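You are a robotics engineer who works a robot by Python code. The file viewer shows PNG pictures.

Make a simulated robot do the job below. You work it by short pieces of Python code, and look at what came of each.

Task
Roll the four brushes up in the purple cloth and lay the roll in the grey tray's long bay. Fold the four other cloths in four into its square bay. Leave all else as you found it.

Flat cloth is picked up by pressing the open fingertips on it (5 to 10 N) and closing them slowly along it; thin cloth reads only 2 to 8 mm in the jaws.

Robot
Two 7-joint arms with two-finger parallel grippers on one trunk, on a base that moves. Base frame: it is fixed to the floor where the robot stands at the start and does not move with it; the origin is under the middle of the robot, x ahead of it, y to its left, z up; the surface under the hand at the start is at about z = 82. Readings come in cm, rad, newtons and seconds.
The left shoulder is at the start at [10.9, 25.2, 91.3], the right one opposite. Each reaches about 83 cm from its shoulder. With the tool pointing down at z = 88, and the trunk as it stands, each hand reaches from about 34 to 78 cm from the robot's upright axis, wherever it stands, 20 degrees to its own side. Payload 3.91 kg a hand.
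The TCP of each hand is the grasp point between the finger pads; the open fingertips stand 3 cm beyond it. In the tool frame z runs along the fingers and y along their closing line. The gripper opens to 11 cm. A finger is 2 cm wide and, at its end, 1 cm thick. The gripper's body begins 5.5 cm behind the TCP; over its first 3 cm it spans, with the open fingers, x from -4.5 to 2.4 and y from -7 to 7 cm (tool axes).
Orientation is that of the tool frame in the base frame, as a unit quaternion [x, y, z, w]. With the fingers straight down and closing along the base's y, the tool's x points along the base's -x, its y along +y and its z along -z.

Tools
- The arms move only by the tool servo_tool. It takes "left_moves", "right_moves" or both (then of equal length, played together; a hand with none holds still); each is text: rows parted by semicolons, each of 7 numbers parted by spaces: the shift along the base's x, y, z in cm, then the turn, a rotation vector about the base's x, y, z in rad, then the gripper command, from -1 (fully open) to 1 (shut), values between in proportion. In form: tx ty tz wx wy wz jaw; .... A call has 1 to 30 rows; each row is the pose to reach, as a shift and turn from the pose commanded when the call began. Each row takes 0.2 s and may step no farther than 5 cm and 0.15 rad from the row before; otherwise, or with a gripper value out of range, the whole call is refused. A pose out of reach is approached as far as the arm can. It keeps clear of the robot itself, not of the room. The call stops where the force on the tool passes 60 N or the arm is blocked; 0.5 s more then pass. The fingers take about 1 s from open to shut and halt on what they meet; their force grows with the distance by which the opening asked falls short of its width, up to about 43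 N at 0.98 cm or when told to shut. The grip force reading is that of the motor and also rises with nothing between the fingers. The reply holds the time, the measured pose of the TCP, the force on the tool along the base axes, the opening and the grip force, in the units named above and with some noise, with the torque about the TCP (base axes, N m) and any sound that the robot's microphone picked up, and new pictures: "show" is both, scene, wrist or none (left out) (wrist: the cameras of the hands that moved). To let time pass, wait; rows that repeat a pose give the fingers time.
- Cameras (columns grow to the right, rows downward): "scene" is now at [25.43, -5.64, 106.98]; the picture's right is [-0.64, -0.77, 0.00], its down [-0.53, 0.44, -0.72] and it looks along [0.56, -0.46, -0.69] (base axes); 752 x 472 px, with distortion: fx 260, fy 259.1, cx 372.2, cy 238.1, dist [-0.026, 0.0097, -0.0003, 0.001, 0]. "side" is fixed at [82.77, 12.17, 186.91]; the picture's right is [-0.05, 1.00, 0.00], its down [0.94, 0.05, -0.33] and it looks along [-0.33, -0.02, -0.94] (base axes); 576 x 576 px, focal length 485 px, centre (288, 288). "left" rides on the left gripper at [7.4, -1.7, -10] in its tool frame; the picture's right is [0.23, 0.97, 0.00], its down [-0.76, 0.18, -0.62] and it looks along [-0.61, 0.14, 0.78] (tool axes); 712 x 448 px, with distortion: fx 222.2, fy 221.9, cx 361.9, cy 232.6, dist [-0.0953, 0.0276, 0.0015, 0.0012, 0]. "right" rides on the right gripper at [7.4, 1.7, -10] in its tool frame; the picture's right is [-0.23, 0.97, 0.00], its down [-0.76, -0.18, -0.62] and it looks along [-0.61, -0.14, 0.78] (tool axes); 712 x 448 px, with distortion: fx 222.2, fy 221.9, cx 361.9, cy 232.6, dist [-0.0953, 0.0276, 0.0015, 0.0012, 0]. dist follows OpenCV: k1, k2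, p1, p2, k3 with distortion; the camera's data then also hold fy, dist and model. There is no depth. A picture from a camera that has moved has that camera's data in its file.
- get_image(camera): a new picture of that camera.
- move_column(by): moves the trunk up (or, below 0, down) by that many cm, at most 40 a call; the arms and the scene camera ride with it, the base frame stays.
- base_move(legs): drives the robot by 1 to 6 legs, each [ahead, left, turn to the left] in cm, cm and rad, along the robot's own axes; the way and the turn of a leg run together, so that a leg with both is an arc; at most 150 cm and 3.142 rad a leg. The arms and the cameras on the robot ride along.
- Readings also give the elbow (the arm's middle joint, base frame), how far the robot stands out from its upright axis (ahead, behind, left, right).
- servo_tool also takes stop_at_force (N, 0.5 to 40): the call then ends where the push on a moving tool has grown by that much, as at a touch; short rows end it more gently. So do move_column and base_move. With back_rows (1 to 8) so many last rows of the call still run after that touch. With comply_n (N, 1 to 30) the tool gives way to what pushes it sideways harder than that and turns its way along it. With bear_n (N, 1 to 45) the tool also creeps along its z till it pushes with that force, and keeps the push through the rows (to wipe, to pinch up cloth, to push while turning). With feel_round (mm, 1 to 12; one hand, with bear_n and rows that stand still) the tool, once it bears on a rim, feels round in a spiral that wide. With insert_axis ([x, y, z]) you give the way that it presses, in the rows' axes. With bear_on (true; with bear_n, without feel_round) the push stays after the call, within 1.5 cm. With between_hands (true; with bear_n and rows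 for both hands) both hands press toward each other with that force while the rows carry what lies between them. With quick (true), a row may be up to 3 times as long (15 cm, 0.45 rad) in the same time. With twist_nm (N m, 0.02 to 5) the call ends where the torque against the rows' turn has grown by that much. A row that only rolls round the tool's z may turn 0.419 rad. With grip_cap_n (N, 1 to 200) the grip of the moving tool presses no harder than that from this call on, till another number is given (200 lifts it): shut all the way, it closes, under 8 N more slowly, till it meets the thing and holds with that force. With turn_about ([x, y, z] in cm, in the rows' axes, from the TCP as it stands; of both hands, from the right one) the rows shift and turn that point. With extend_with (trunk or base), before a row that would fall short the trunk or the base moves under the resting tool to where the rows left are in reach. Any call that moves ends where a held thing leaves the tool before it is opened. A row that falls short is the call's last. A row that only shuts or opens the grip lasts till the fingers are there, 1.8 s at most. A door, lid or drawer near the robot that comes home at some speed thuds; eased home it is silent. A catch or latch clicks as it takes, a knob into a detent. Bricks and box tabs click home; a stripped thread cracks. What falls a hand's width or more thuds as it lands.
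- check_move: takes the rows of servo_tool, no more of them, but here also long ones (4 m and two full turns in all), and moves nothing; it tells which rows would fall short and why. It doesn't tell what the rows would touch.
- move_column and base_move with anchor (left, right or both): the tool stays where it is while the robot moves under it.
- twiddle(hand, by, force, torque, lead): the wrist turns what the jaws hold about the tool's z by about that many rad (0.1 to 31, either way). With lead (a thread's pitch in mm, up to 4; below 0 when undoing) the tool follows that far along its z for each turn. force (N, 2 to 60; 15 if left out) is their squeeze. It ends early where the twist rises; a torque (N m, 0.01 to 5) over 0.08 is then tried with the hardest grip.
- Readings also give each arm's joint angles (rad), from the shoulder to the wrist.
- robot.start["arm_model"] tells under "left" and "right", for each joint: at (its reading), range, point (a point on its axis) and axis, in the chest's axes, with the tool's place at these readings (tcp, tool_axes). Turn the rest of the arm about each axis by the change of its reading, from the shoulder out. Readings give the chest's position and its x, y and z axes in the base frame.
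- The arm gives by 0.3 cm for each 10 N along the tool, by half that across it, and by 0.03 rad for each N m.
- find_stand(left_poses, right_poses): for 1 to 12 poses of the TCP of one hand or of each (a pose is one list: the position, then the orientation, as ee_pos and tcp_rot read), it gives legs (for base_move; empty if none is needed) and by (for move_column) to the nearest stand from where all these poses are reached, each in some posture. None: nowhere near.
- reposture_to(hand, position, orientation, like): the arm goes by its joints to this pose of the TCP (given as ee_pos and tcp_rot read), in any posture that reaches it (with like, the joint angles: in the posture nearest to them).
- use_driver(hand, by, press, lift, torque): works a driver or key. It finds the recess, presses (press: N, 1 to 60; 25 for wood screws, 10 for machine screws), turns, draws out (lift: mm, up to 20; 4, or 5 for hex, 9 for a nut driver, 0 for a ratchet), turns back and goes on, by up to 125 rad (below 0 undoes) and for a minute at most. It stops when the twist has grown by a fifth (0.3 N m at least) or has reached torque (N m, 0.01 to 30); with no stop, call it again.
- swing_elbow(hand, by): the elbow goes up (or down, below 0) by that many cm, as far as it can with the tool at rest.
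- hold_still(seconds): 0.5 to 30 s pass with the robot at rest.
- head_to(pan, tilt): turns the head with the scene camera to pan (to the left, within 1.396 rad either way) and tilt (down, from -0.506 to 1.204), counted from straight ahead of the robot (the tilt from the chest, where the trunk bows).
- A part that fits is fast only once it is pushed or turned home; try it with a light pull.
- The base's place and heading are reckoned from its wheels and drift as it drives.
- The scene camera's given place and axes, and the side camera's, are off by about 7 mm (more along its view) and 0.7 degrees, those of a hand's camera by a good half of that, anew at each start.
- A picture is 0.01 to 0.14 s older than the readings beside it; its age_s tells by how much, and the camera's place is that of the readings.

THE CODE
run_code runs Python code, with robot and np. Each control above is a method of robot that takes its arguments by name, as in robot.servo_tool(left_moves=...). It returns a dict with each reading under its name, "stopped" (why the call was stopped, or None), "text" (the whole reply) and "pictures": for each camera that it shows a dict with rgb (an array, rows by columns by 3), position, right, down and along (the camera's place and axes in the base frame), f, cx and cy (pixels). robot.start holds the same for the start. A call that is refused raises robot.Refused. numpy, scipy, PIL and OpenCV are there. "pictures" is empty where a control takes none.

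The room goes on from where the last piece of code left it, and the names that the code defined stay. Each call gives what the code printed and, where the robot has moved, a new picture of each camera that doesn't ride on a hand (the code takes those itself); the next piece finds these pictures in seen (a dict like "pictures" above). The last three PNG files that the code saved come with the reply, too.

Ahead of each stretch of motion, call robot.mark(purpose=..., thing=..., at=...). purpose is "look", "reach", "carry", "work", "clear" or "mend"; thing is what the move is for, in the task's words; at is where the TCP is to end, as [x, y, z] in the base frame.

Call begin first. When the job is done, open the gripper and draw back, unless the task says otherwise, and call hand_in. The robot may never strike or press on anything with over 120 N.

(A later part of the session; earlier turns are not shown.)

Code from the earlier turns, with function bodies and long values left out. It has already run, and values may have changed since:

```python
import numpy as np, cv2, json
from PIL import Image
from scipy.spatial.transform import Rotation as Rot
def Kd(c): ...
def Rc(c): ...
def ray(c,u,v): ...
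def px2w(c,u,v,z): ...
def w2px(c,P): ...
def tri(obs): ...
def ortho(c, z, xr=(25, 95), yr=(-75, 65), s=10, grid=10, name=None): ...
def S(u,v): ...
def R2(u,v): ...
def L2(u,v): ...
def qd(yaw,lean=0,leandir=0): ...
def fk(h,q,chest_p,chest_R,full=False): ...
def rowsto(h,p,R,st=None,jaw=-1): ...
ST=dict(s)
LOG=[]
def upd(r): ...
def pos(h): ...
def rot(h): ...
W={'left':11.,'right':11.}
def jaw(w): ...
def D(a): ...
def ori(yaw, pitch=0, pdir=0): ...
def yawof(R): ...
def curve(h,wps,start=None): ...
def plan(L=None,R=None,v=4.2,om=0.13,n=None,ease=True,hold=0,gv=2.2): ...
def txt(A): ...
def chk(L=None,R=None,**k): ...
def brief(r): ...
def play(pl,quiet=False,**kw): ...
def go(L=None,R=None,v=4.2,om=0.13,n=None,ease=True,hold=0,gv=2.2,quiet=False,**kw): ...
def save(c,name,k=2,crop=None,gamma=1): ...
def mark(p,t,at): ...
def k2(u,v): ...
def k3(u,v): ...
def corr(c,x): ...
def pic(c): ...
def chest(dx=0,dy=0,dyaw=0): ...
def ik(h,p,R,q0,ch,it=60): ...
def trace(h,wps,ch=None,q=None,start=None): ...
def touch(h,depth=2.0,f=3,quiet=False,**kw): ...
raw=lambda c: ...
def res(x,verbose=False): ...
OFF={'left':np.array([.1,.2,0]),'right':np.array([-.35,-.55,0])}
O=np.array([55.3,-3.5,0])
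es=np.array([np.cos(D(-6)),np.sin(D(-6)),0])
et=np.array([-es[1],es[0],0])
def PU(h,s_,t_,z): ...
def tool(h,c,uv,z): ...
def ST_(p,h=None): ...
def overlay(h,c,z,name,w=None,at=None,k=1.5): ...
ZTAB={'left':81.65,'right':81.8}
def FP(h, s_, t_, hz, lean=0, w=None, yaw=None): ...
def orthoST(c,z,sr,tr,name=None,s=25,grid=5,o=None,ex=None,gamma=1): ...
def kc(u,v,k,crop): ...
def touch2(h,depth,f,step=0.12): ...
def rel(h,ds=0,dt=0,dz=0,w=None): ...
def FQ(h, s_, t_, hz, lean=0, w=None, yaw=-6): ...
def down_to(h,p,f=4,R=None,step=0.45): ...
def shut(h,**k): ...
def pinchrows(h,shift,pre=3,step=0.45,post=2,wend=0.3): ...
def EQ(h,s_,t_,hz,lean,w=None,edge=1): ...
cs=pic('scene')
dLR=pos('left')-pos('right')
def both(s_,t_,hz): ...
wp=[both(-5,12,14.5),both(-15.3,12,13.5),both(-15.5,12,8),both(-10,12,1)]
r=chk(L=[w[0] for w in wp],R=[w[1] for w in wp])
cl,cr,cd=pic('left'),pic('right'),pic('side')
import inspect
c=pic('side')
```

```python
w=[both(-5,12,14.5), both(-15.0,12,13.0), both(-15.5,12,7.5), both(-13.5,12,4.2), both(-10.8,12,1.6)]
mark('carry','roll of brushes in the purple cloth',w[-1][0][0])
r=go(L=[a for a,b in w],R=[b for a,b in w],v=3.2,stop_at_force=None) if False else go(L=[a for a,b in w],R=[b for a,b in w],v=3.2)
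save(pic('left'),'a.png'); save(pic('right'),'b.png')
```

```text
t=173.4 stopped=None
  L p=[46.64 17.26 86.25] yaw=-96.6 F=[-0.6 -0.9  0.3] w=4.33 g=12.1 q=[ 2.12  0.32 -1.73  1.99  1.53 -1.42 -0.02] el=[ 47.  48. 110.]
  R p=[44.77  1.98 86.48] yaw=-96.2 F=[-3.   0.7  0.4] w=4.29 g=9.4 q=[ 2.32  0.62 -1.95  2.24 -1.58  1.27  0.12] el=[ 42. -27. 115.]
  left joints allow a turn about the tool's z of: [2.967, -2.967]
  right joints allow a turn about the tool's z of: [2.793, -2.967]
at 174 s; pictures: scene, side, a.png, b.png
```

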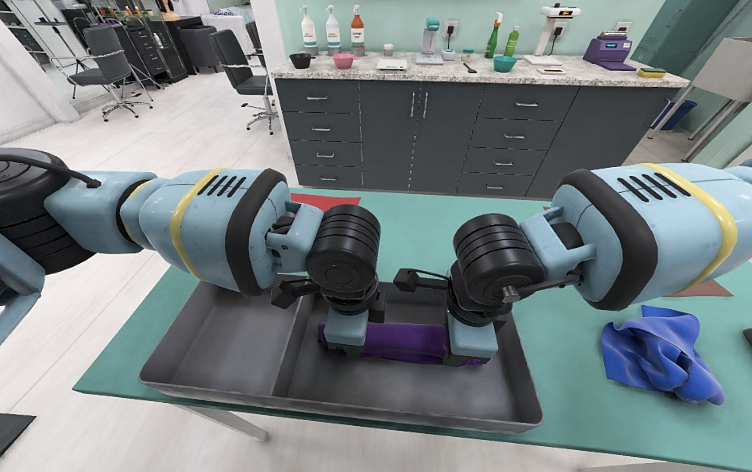

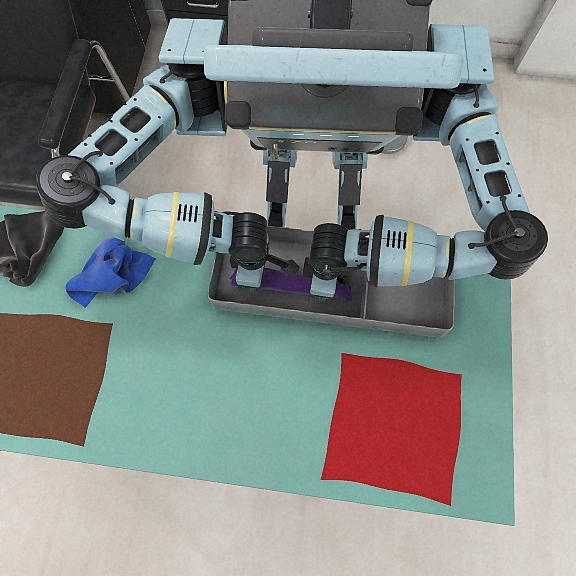

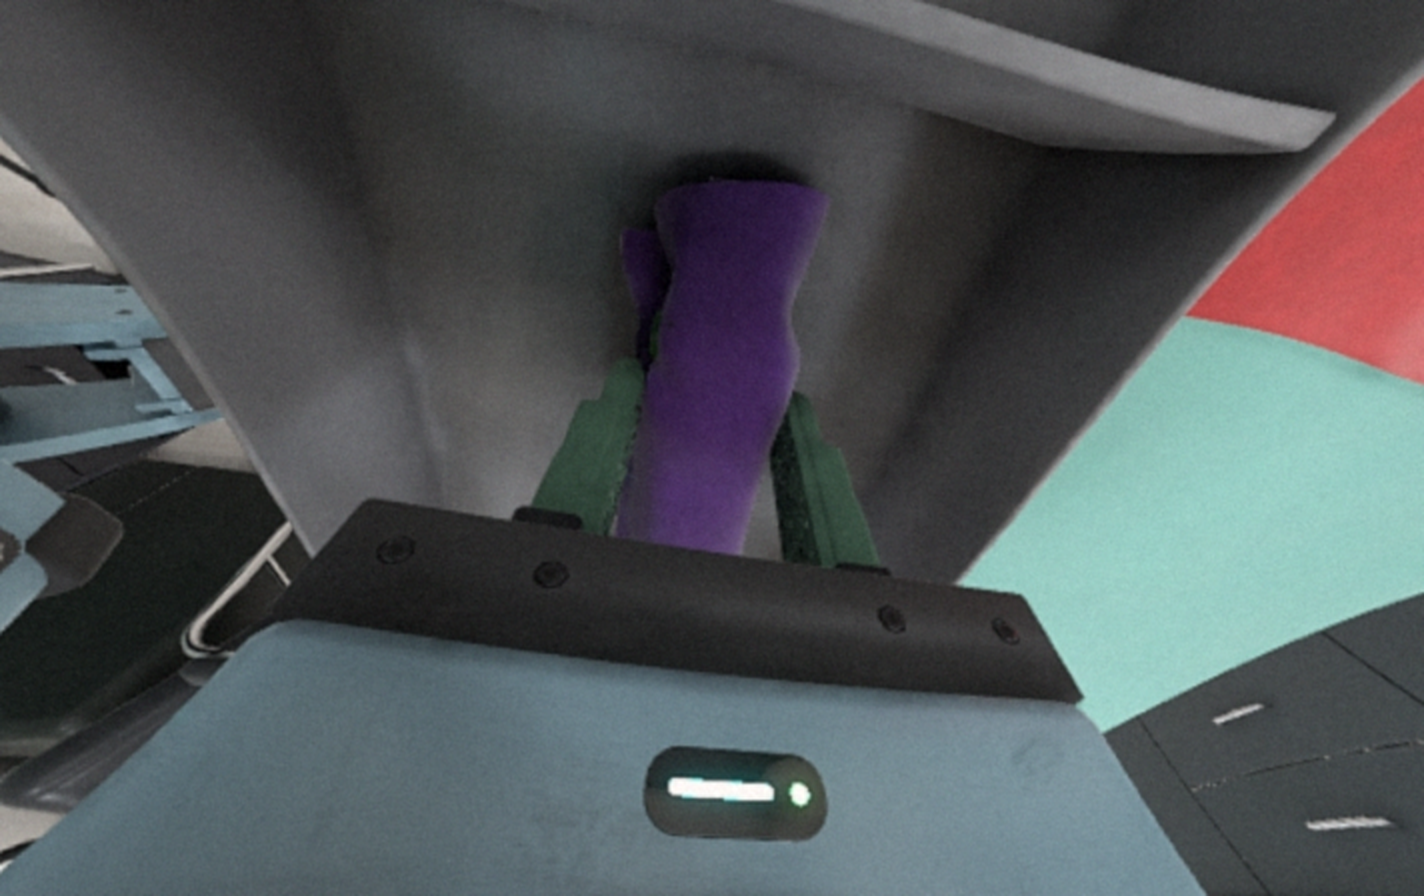

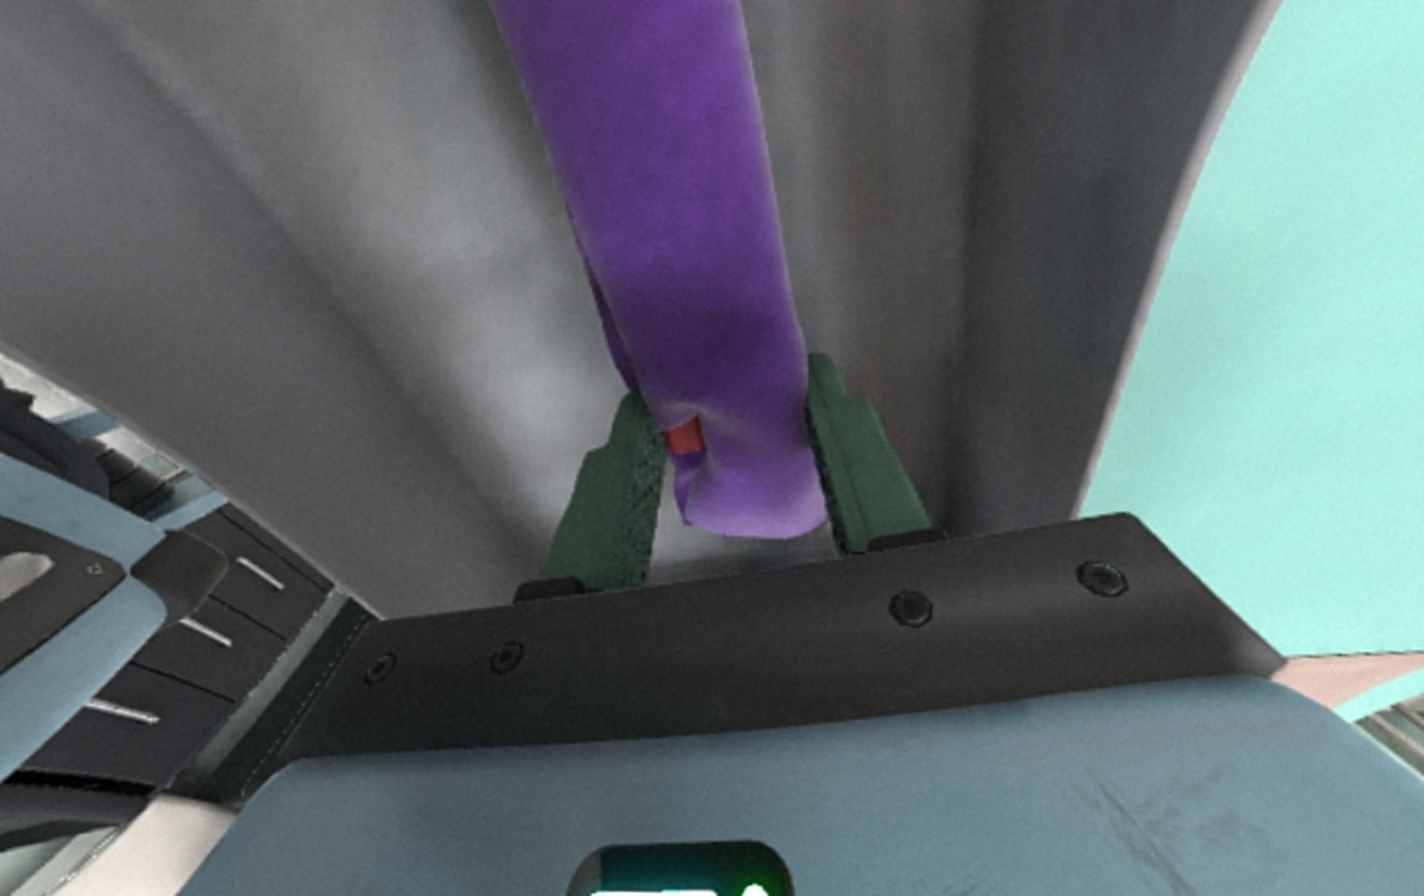

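```python
n=5
A={h:np.array([rel(h,0,0,-1.2*(i+1)/n) for i in range(n)]) for h in('left','right')}
r=play(A,stop_at_force=2.5)
save(pic('left'),'a.png',k=3,crop=(200,40,520,300)); save(pic('right'),'b.png',k=3,crop=(200,60,520,320))
```

```text
t=178.6 stopped=stopped in row 2 (right hand): the force on the tool changed by as much as was asked; the commanded pose now lies on the row's line, as far along as the tool got
  L p=[46.7  17.3  86.27] yaw=-96.6 F=[-1.3  0.5 -0.6] w=4.37 g=12.8 q=[ 2.12  0.32 -1.73  1.99  1.53 -1.42 -0.02] el=[ 47.  48. 110.]
  R p=[44.86  2.   86.47] yaw=-96.3 F=[ 0.3 -0.1  0.1] w=4.29 g=8.6 q=[ 2.32  0.62 -1.95  2.24 -1.58  1.27  0.12] el=[ 42. -27. 115.]
  left joints allow a turn about the tool's z of: [2.967, -2.967]
  right joints allow a turn about the tool's z of: [2.793, -2.967]
  stopped in row 2 (right hand): the force on the tool changed by as much as was asked; the commanded pose now lies on the row's line, as far along as the tool got
at 179 s; pictures: scene, side, a.png, b.png
```

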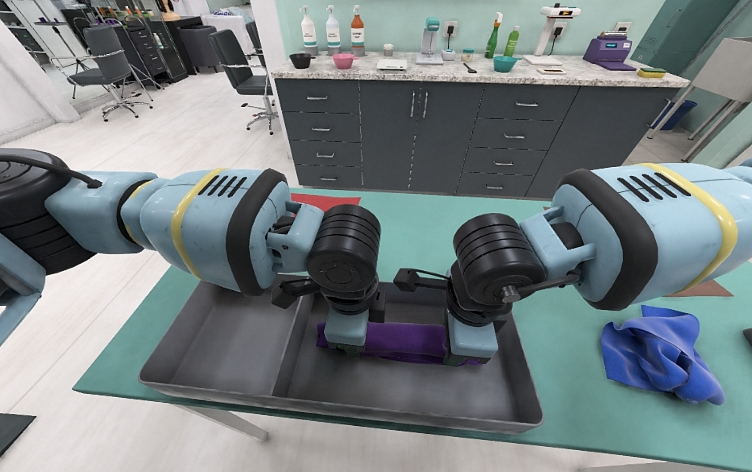

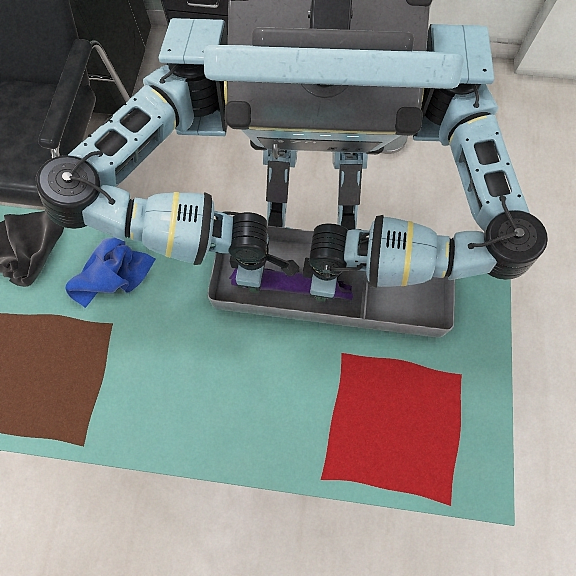

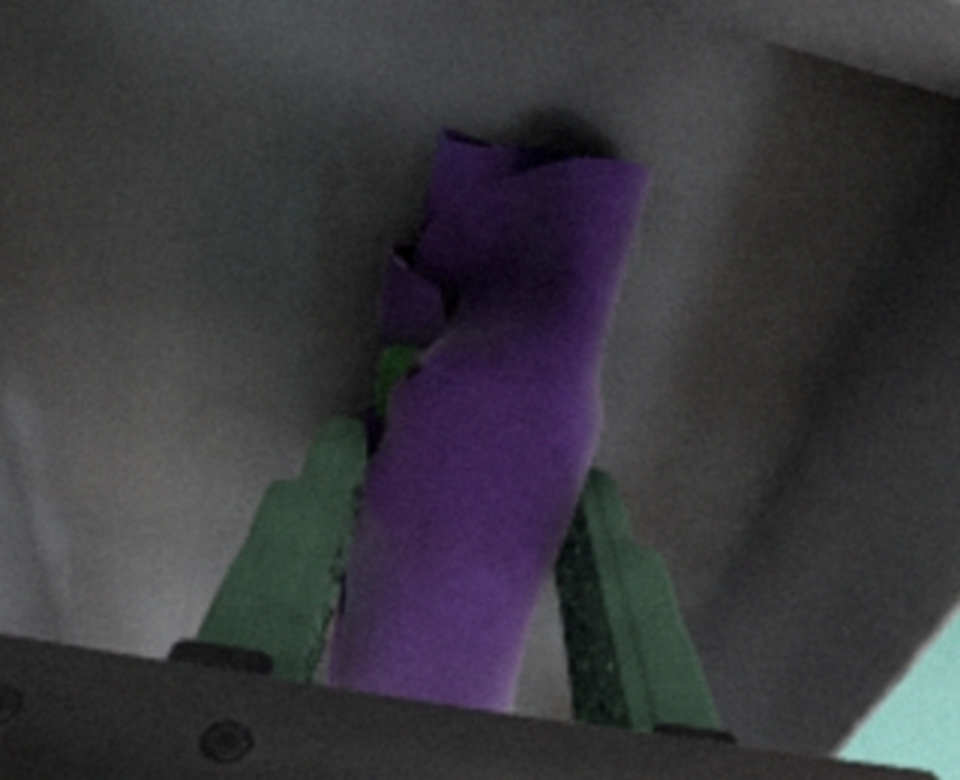

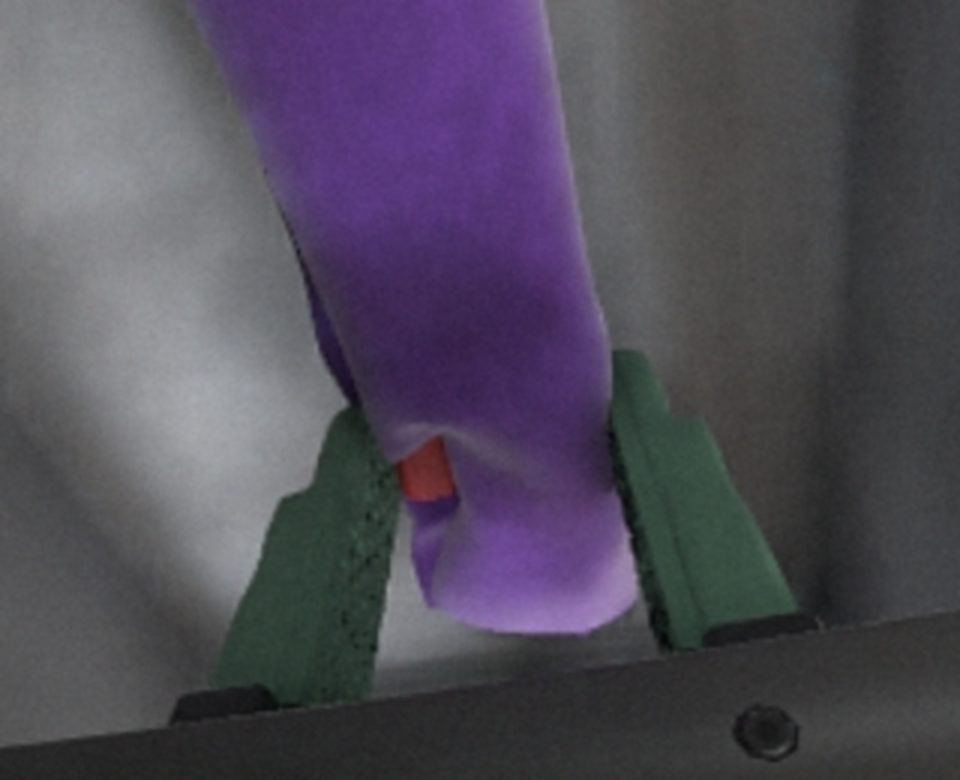

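```python
n=4
A={h:np.array([rel(h,0,0,-1.1*(i+1)/n) for i in range(n)]) for h in('left','right')}
r=play(A,stop_at_force=4)
save(pic('left'),'a.png',k=3,crop=(200,40,520,300)); save(pic('right'),'b.png',k=3,crop=(200,60,520,320))
```

```text
t=183.4 stopped=stopped in row 2 (right hand): the force on the tool changed by as much as was asked; the commanded pose now lies on the row's line, as far along as the tool got
  L p=[46.66 17.29 86.18] yaw=-96.6 F=[-1.6  0.3 -0.2] w=4.37 g=12.9 q=[ 2.12  0.32 -1.73  1.99  1.53 -1.42 -0.02] el=[ 47.  48. 110.]
  R p=[44.87  2.01 86.36] yaw=-96.2 F=[ 1.5 -0.2  1.6] w=4.29 g=8.7 q=[ 2.31  0.62 -1.95  2.24 -1.58  1.27  0.12] el=[ 42. -27. 115.]
  left joints allow a turn about the tool's z of: [2.967, -2.967]
  right joints allow a turn about the tool's z of: [2.793, -2.967]
  stopped in row 2 (right hand): the force on the tool changed by as much as was asked; the commanded pose now lies on the row's line, as far along as the tool got
at 184 s; pictures: scene, side, a.png, b.png
```

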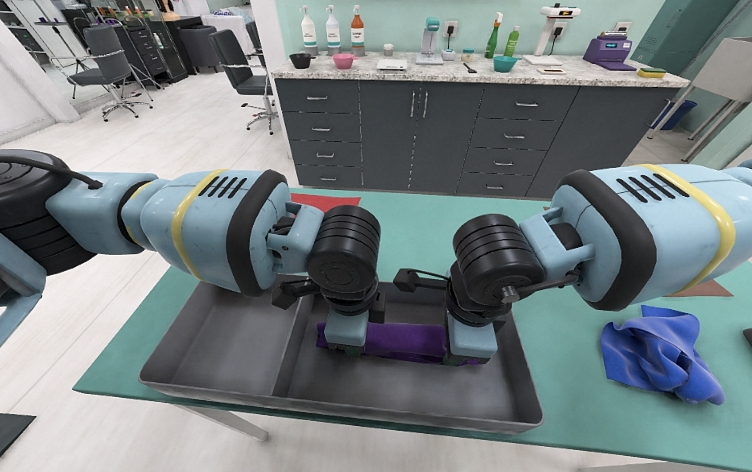

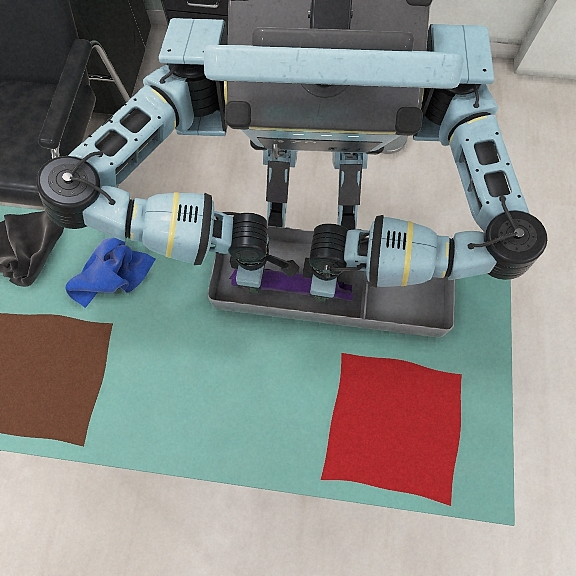

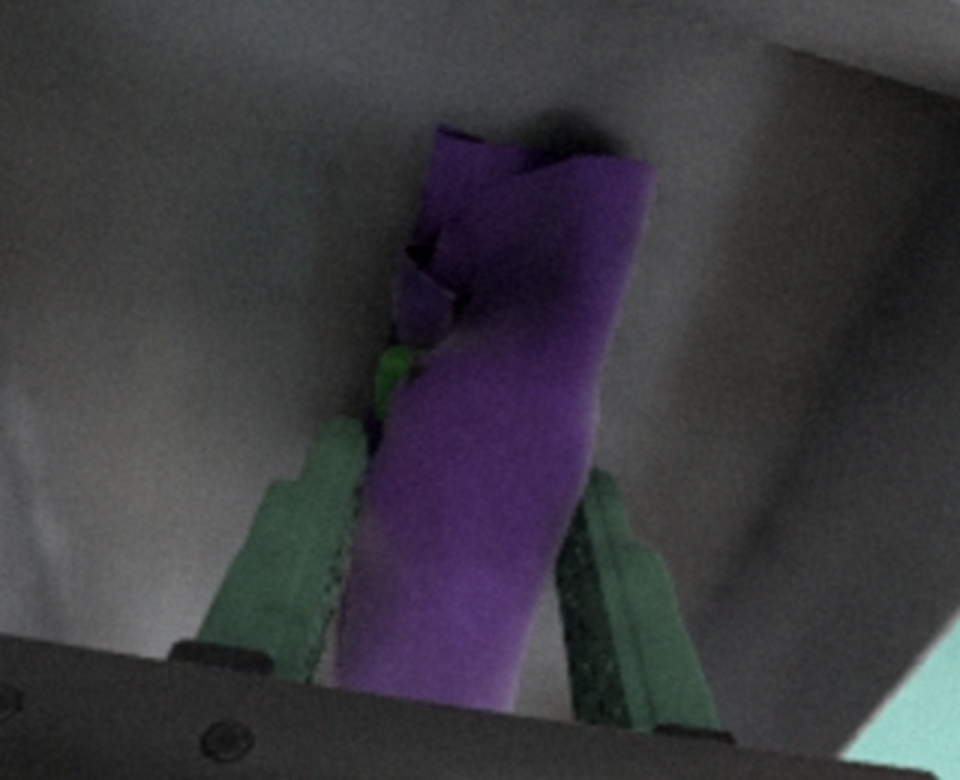

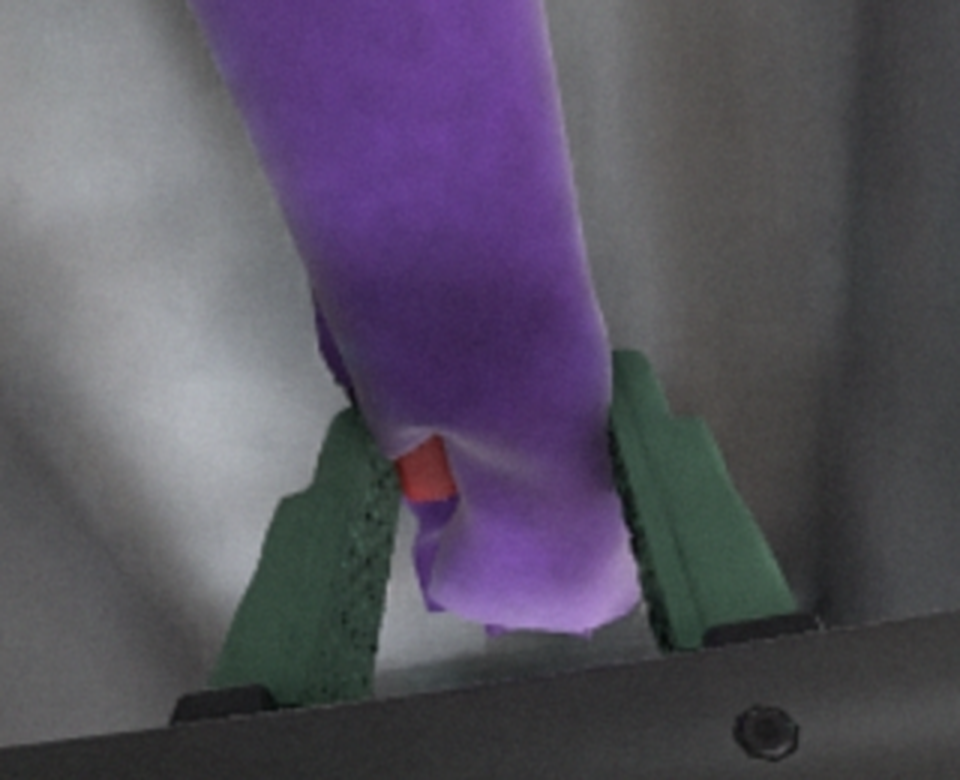

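```python
mark('clear','roll of brushes in the purple cloth',pos('left')+[0,0,13])
A={h:np.array([rel(h,0,0,0,w) for w in (4.6,5.2,5.8,6.0)]+[rel(h,0,0,z,6.0) for z in (0.8,2.5,5,8,11,13)]) for h in('left','right')}
r=play(A,grip_cap_n=25)
cl=pic('left');cr=pic('right');cs=pic('scene')
save(cl,'a.png',k=4,crop=(230,130,490,300),gamma=.7); save(cr,'b.png',k=4,crop=(230,130,490,300),gamma=.7); save(cs,'c.png',k=5,crop=(280,290,540,420),gamma=.7)
```

```text
t=186.3 stopped=None
  L p=[46.66 17.24 99.19] yaw=-96.5 F=[ 0.4  0.1 -0.2] w=6.08 g=0.0 q=[ 2.31  0.33 -1.53  1.96  1.8  -1.59 -0.05] el=[ 46.  48. 117.]
  R p=[44.81  1.97 99.37] yaw=-96.3 F=[-0.4  0.  -0.2] w=5.81 g=0.0 q=[ 2.54  0.66 -1.75  2.21 -1.23  1.45  0.03] el=[ 40. -28. 121.]
  left joints allow a turn about the tool's z of: [2.967, -3.316]
  right joints allow a turn about the tool's z of: [3.142, -3.142]
at 186 s; pictures: scene, side, a.png, b.png, c.png
```

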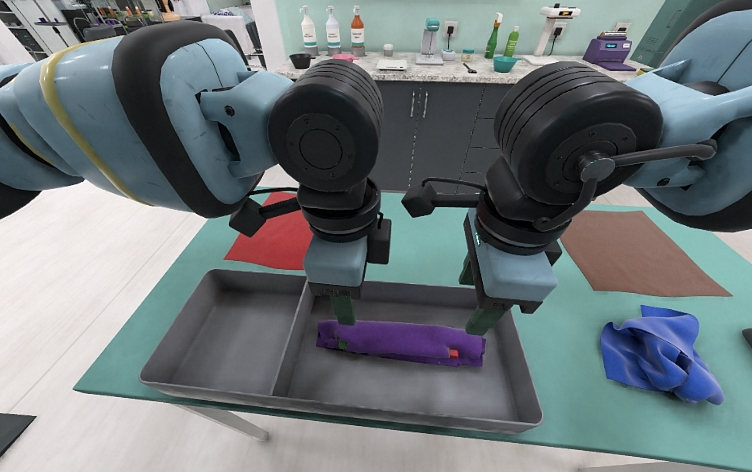

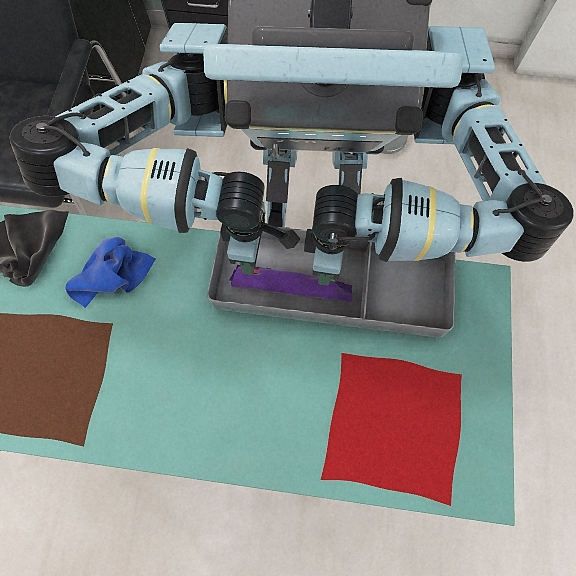

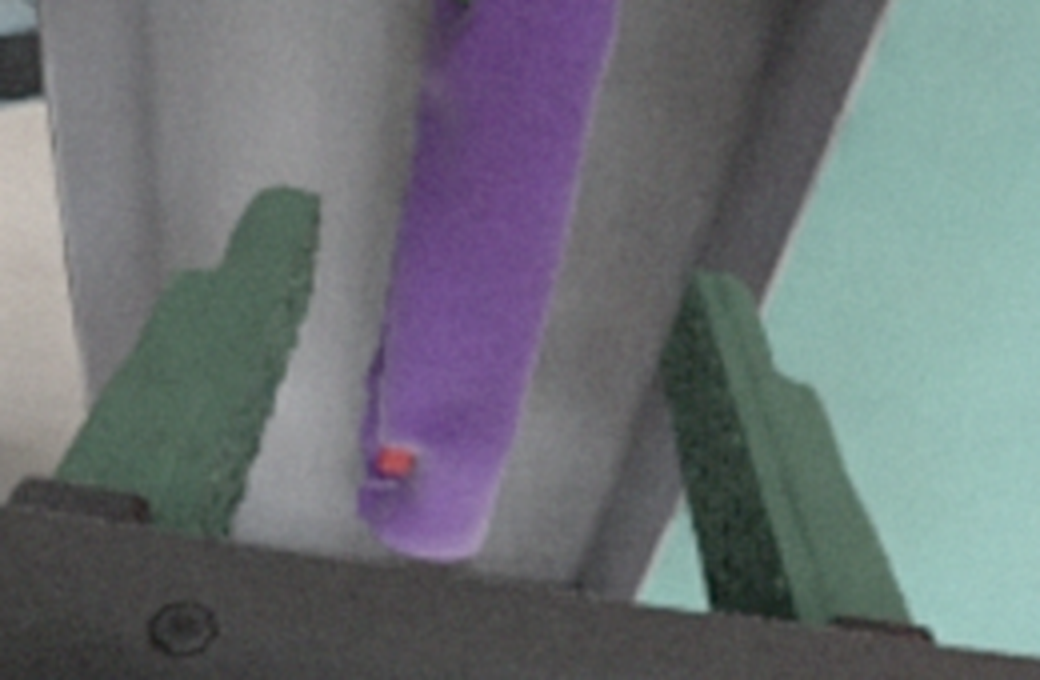

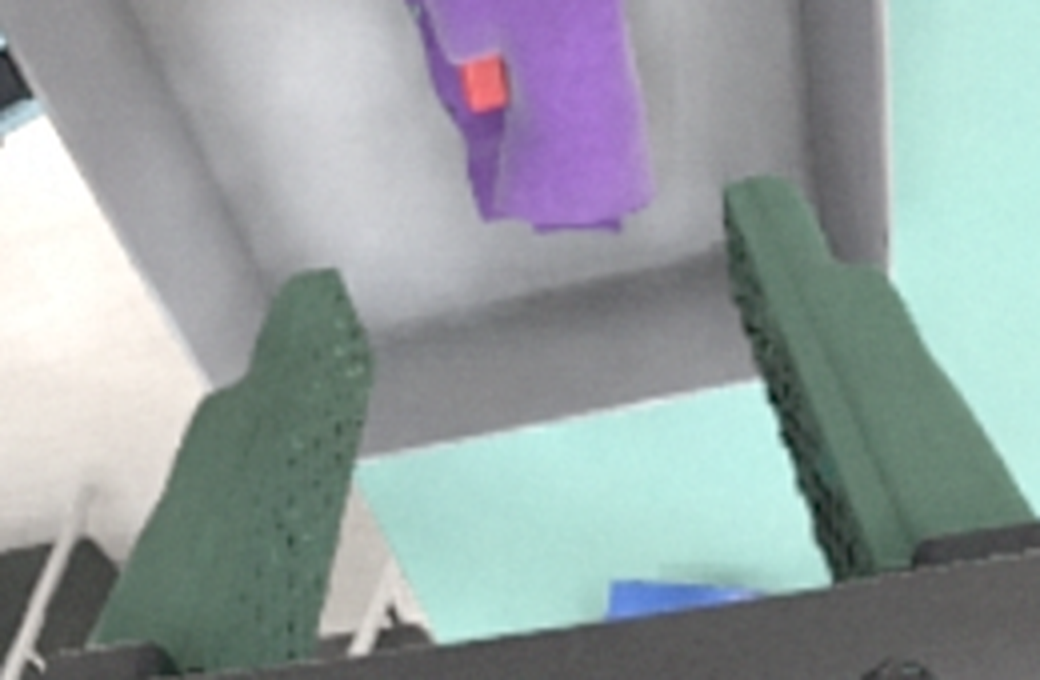

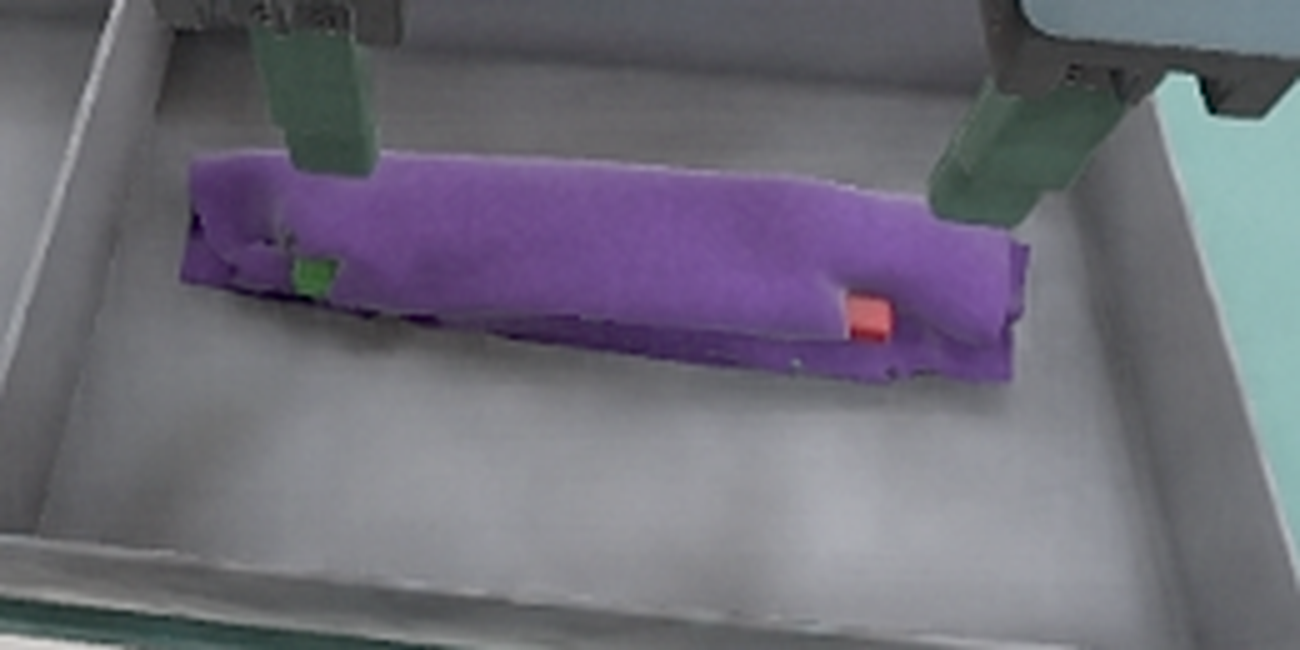

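```python
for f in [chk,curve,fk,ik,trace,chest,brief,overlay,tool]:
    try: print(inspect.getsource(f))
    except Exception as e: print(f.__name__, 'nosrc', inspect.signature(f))
print(LOG[-1])
cs=pic('scene'); cd=pic('side'); print(cs['position'])
orthoST(cd,81.9,(-5,45),(10,65),'a.png',s=18)
```

```text
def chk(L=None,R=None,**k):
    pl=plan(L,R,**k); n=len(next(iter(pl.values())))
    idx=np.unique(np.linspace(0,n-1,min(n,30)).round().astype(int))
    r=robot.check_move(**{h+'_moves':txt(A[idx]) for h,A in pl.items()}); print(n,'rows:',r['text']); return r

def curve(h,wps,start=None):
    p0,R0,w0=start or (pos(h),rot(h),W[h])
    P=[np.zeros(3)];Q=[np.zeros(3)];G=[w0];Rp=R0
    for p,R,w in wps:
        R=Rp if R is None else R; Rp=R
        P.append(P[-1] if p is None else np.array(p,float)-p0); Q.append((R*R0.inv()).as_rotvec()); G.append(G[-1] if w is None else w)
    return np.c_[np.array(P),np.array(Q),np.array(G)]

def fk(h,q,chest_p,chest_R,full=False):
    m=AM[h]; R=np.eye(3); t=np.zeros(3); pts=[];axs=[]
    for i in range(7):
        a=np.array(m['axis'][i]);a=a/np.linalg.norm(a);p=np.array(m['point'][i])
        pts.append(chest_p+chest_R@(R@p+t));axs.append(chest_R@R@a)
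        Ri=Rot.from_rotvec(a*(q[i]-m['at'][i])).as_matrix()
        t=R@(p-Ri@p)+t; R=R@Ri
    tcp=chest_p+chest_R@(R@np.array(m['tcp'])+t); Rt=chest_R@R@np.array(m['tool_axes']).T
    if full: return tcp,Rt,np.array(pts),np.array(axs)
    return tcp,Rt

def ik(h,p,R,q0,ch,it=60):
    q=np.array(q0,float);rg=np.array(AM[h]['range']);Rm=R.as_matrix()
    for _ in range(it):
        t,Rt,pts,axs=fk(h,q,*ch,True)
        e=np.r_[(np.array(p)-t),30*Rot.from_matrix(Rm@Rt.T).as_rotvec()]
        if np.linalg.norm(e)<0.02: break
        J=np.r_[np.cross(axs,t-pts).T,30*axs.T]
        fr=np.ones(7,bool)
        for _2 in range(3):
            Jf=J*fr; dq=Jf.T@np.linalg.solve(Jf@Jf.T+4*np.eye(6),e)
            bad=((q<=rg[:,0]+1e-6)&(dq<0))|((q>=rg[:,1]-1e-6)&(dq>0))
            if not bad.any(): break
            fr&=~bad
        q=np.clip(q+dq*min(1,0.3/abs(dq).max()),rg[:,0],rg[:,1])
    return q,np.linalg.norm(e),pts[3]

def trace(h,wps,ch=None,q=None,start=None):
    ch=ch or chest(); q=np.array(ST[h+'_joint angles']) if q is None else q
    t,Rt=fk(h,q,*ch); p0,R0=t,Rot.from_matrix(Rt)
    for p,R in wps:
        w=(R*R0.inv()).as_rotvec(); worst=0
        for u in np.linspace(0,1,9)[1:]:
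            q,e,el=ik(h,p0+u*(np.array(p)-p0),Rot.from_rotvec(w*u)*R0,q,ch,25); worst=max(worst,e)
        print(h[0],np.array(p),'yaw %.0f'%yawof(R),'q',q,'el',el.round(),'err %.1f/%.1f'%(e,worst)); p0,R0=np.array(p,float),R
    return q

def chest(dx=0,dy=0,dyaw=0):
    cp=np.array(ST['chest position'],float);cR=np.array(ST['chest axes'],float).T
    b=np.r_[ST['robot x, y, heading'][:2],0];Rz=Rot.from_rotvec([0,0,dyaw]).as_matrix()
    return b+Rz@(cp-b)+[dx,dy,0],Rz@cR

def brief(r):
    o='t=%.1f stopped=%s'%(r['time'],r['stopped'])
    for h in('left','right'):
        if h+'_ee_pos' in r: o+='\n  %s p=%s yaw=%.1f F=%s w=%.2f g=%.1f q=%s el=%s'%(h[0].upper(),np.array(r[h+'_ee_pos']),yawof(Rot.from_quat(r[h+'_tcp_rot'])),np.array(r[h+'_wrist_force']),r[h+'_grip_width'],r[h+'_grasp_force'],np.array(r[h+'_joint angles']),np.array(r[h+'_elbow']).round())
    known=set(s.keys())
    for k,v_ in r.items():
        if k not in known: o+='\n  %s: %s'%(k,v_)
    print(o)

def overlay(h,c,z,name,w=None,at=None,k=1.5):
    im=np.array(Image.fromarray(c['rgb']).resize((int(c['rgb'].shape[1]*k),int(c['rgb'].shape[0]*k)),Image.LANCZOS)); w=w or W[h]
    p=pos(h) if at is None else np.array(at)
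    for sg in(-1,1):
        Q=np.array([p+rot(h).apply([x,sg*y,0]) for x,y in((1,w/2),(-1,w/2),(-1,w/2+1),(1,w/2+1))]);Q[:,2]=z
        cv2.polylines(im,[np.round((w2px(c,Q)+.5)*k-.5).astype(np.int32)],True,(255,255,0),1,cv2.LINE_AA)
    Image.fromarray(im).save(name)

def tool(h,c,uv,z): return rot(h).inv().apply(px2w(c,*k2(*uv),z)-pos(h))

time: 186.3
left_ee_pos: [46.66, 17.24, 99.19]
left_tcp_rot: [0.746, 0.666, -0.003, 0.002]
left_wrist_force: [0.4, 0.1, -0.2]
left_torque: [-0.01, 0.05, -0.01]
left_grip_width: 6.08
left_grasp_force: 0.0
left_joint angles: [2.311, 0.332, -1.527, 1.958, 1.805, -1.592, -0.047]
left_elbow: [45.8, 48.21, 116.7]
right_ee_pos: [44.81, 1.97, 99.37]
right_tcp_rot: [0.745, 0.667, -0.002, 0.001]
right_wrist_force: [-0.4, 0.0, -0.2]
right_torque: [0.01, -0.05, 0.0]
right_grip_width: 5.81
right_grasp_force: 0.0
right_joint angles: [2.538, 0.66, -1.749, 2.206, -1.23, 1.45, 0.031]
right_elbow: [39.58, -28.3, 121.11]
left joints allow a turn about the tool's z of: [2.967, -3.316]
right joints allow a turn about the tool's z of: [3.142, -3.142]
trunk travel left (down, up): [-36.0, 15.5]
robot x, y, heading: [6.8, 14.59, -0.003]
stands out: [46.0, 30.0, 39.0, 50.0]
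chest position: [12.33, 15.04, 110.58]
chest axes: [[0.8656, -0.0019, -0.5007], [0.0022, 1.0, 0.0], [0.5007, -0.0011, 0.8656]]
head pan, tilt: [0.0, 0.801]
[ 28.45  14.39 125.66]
at 186 s; pictures: a.png
```

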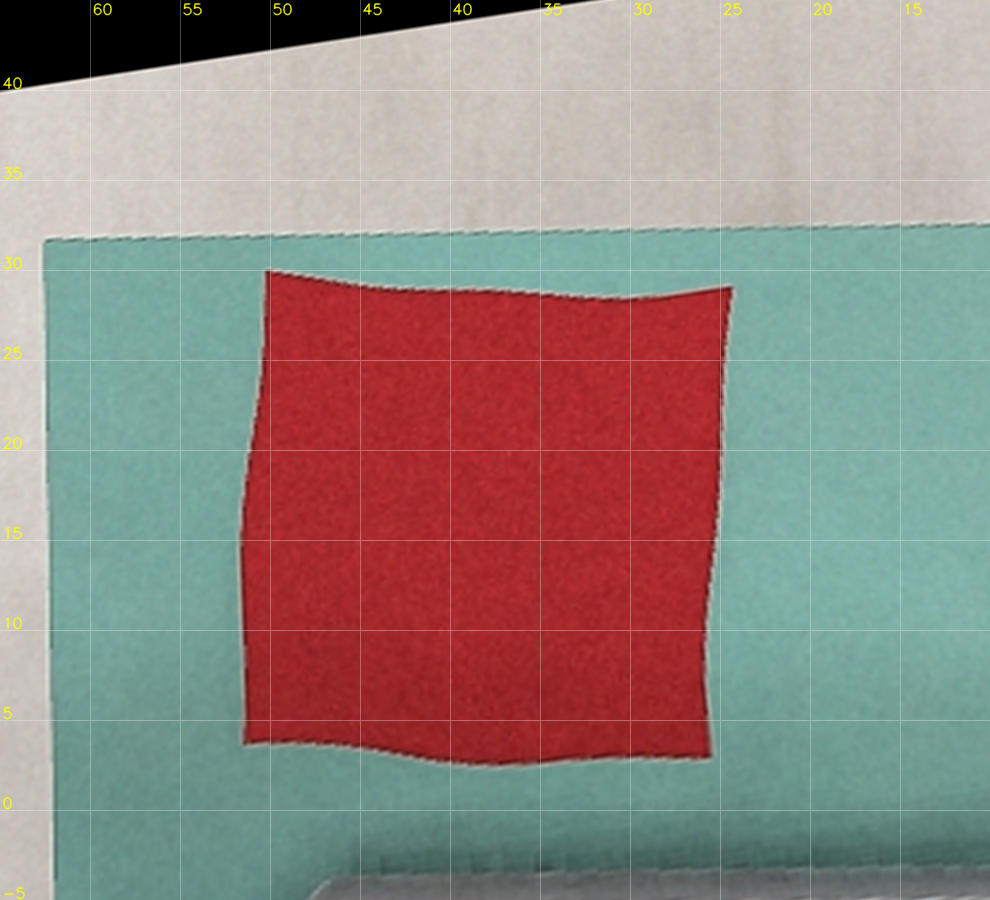

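```python
def HP(h,s_,t_,hz,yaw,ls=0,lt=0,w=None):
    # fingertip at (s,t), hz above table; fingers lean ls deg towards +s and lt deg towards +t
    a=np.hypot(ls,lt); pd=-6+np.degrees(np.arctan2(lt,ls))
    R=ori(yaw,a,pd); return (PU(h,s_,t_,ZTAB[h]+hz)-R.apply([0,0,3]),R,w)
def chkv(L=None,R=None,dx=0,dy=0,dz=0):
    a={}
    for h,w in(('left',L),('right',R)):
        if w: a[h+'_moves']=txt(curve(h,[(np.array(p)-[dx,dy,dz],R_,w_) for p,R_,w_ in w])[1:])
    r=robot.check_move(**a); print((dx,dy,dz),r['text']); return r
print(ZTAB,OFF)
def seq():
    L=[HP('left',16.8,50,6,-96),HP('left',16.8,50,0,-96),HP('left',12,46,16,-96),HP('left',14,46,0,-96),HP('left',14,40,8,-150),HP('left',13,35,0,-186,-6),HP('left',13,35,22,-186,-6),HP('left',-7.8,44,22,-186,-6),HP('left',-7.8,44,13,-186,-6),HP('left',-7.8,33,0.5,-186,-6)]
    R=[HP('right',16,26.5,6,-96),HP('right',16,26.5,0,-96),HP('right',12,22,16,-96),HP('right',14,22,0,-96),HP('right',5,25,8,-40),HP('right',3,35,0,-6,12),HP('right',3,35,22,-6,12),HP('right',-17.8,44,22,-6,12),HP('right',-17.8,44,13,-6,12),HP('right',-17.8,33,.5,-6,12)]
    return L,R
for d in [(0,0),(4,8),(6,7),(5,12),(4,16)]:
    chkv(*seq(),*d); print()
```

```text
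{'left': 81.65, 'right': 81.8} {'left': array([0.1, 0.2, 0. ]), 'right': array([-0.35, -0.55,  0.  ])}
(0, 0, 0) left hand would fall short: row 6, 7, 8, 9, 10 (row 6: the arm would meet the other arm; short by 0.7 cm and 0.052 rad; another posture of the arm reaches the last pose; with extend_with the robot looks for a place from which the rows are in reach)
right hand would fall short: row 1, 2, 3, 6, 8, 9, 10 (row 1: the arm would meet the robot's body; short by 3.8 cm and 0.0 rad; the last pose is in reach with the trunk moved by 5.0 cm; with extend_with the robot looks for a place from which the rows are in reach)

(4, 8, 0) left hand would fall short: row 9 (row 9: the arm would meet the other arm; short by 6.0 cm and 0.0 rad; another posture of the arm reaches the last pose; with extend_with the robot looks for a place from which the rows are in reach)
right hand would fall short: row 8, 9 (row 8: the arm would meet the robot's body; short by 10.2 cm and 0.0 rad; the last pose is in reach with the trunk moved by 5.0 cm; with extend_with the robot looks for a place from which the rows are in reach)

(6, 7, 0) left hand would fall short: row 8 (row 8: the arm would meet the other arm; short by 1.6 cm and 0.0 rad; another posture of the arm reaches the last pose; with extend_with the robot looks for a place from which the rows are in reach)
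right hand would fall short: row 8, 9 (row 8: the arm would meet the robot's body; short by 12.5 cm and 0.0 rad; another posture of the arm reaches the last pose; with extend_with the robot looks for a place from which the rows are in reach)

(5, 12, 0) right hand would fall short: row 8, 9, 10 (row 8: the arm would meet the robot's body; short by 5.4 cm and 0.0 rad; another posture of the arm reaches the last pose; with extend_with the robot looks for a place from which the rows are in reach)

(4, 16, 0) left hand would fall short: row 7 (row 7: the arm would meet the robot's body; short by 1.5 cm and 0.0 rad; another posture of the arm reaches the last pose; with extend_with the robot looks for a place from which the rows are in reach)
right hand would fall short: row 7, 8, 9 (row 7: the arm would meet the other arm; short by 0.4 cm and 0.0 rad; another posture of the arm reaches the last pose; with extend_with the robot looks for a place from which the rows are in reach)
at 186 s; pictures: scene, side
```

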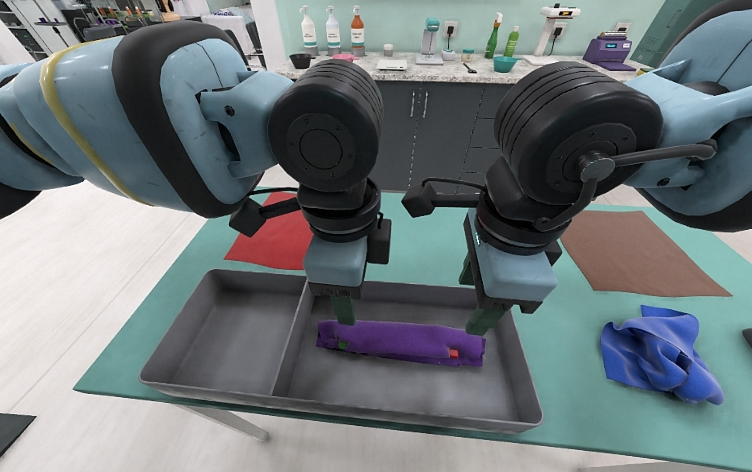

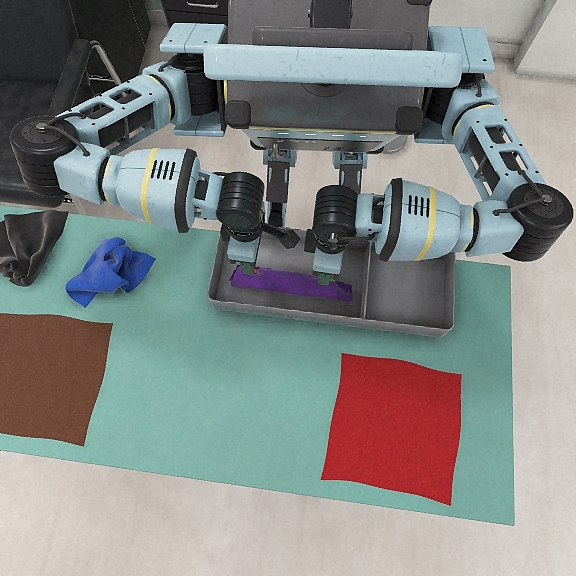

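```python
def pair(s_,t_,hz,phi=0,half=12,splay=0,lean=0,w=None,dyL=0,dyR=0):
    # two hands, fingertips +-half along a line (phi=0: along t, left hand at +t); closing across that line.
    # splay: wrists lean apart; lean>0: fingers point along the line's forward normal
    a=D(phi); u=np.array([-np.sin(a),np.cos(a)]); n=np.array([np.cos(a),np.sin(a)]); out=[]
    sp=splay if np.ndim(splay) else (splay,splay)
    for h,sg,dy,sp_ in(('left',1,dyL,sp[0]),('right',-1,dyR,sp[1])):
        c=np.array([s_,t_])+sg*half*u
        U=u[0]*es+u[1]*et; N=n[0]*es+n[1]*et
        R=Rot.from_rotvec(-U*D(lean))*Rot.from_rotvec(-N*sg*D(sp_))*ori(-96+phi+dy)
        out.append((PU(h,c[0],c[1],ZTAB[h]+hz)-R.apply([0,0,3]),R,w))
    return tuple(out)
a,b=pair(0,0,0,0,5,10,0); print(a[1].apply([0,0,1]),b[1].apply([0,0,1])); a,b=pair(0,0,0,0,5,0,10); print(a[1].apply([0,0,1]))
def LR(w): return dict(L=[a for a,b in w],R=[b for a,b in w])
def seq(tc=32,phi=-90,sc=6.5,sp=(10,10)):
    return [pair(16.4,38.3,6),pair(16.4,38.3,0),pair(8,tc,15,phi+90),pair(sc+6,tc,0,phi+90),pair(sc,tc,8,phi/2,9,8),pair(sc,tc,4,phi,5,sp),pair(sc,tc,0,phi,5,sp),pair(sc,tc,15,phi,5,sp),pair(2,36,21,phi/2,5,10),pair(-5,38,21,0,5,10),pair(-5,38,13,0,5,10),pair(-18.5,38,2,0,5,10)]
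for d in [(4,8),(6,7),(5,12),(4,16),(6,16)]:
    chkv(**LR(seq()),dx=d[0],dy=d[1]); print()
```

```text
[-0.02 -0.17 -0.98] [ 0.02  0.17 -0.98]
[ 0.17 -0.02 -0.98]
(4, 8, 0) left hand would fall short: row 12 (row 12: joint 4 at its end (1 is at the shoulder); short by 1.8 cm and 0.0 rad; the last pose is in reach with the trunk moved by 5.0 cm; with extend_with the robot looks for a place from which the rows are in reach)

(6, 7, 0) left hand would fall short: row 12 (row 12: joint 4 at its end (1 is at the shoulder); short by 4.7 cm and 0.0 rad; the last pose is in reach with the trunk moved by 10.0 cm; with extend_with the robot looks for a place from which the rows are in reach)

(5, 12, 0) left hand would fall short: row 12 (row 12: joint 4 at its end (1 is at the shoulder); short by 2.0 cm and 0.0 rad; the last pose is in reach with the trunk moved by 5.0 cm; with extend_with the robot looks for a place from which the rows are in reach)

(4, 16, 0) left hand would fall short: row 8 (row 8: the arm would meet the robot's body; short by 1.6 cm and 0.0 rad; another posture of the arm reaches the last pose; with extend_with the robot looks for a place from which the rows are in reach)

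(6, 16, 0) left hand would fall short: row 12 (row 12: joint 4 at its end (1 is at the shoulder); short by 1.2 cm and 0.0 rad; the last pose is in reach with the trunk moved by 5.0 cm; with extend_with the robot looks for a place from which the rows are in reach)
at 186 s; pictures: scene, side
```

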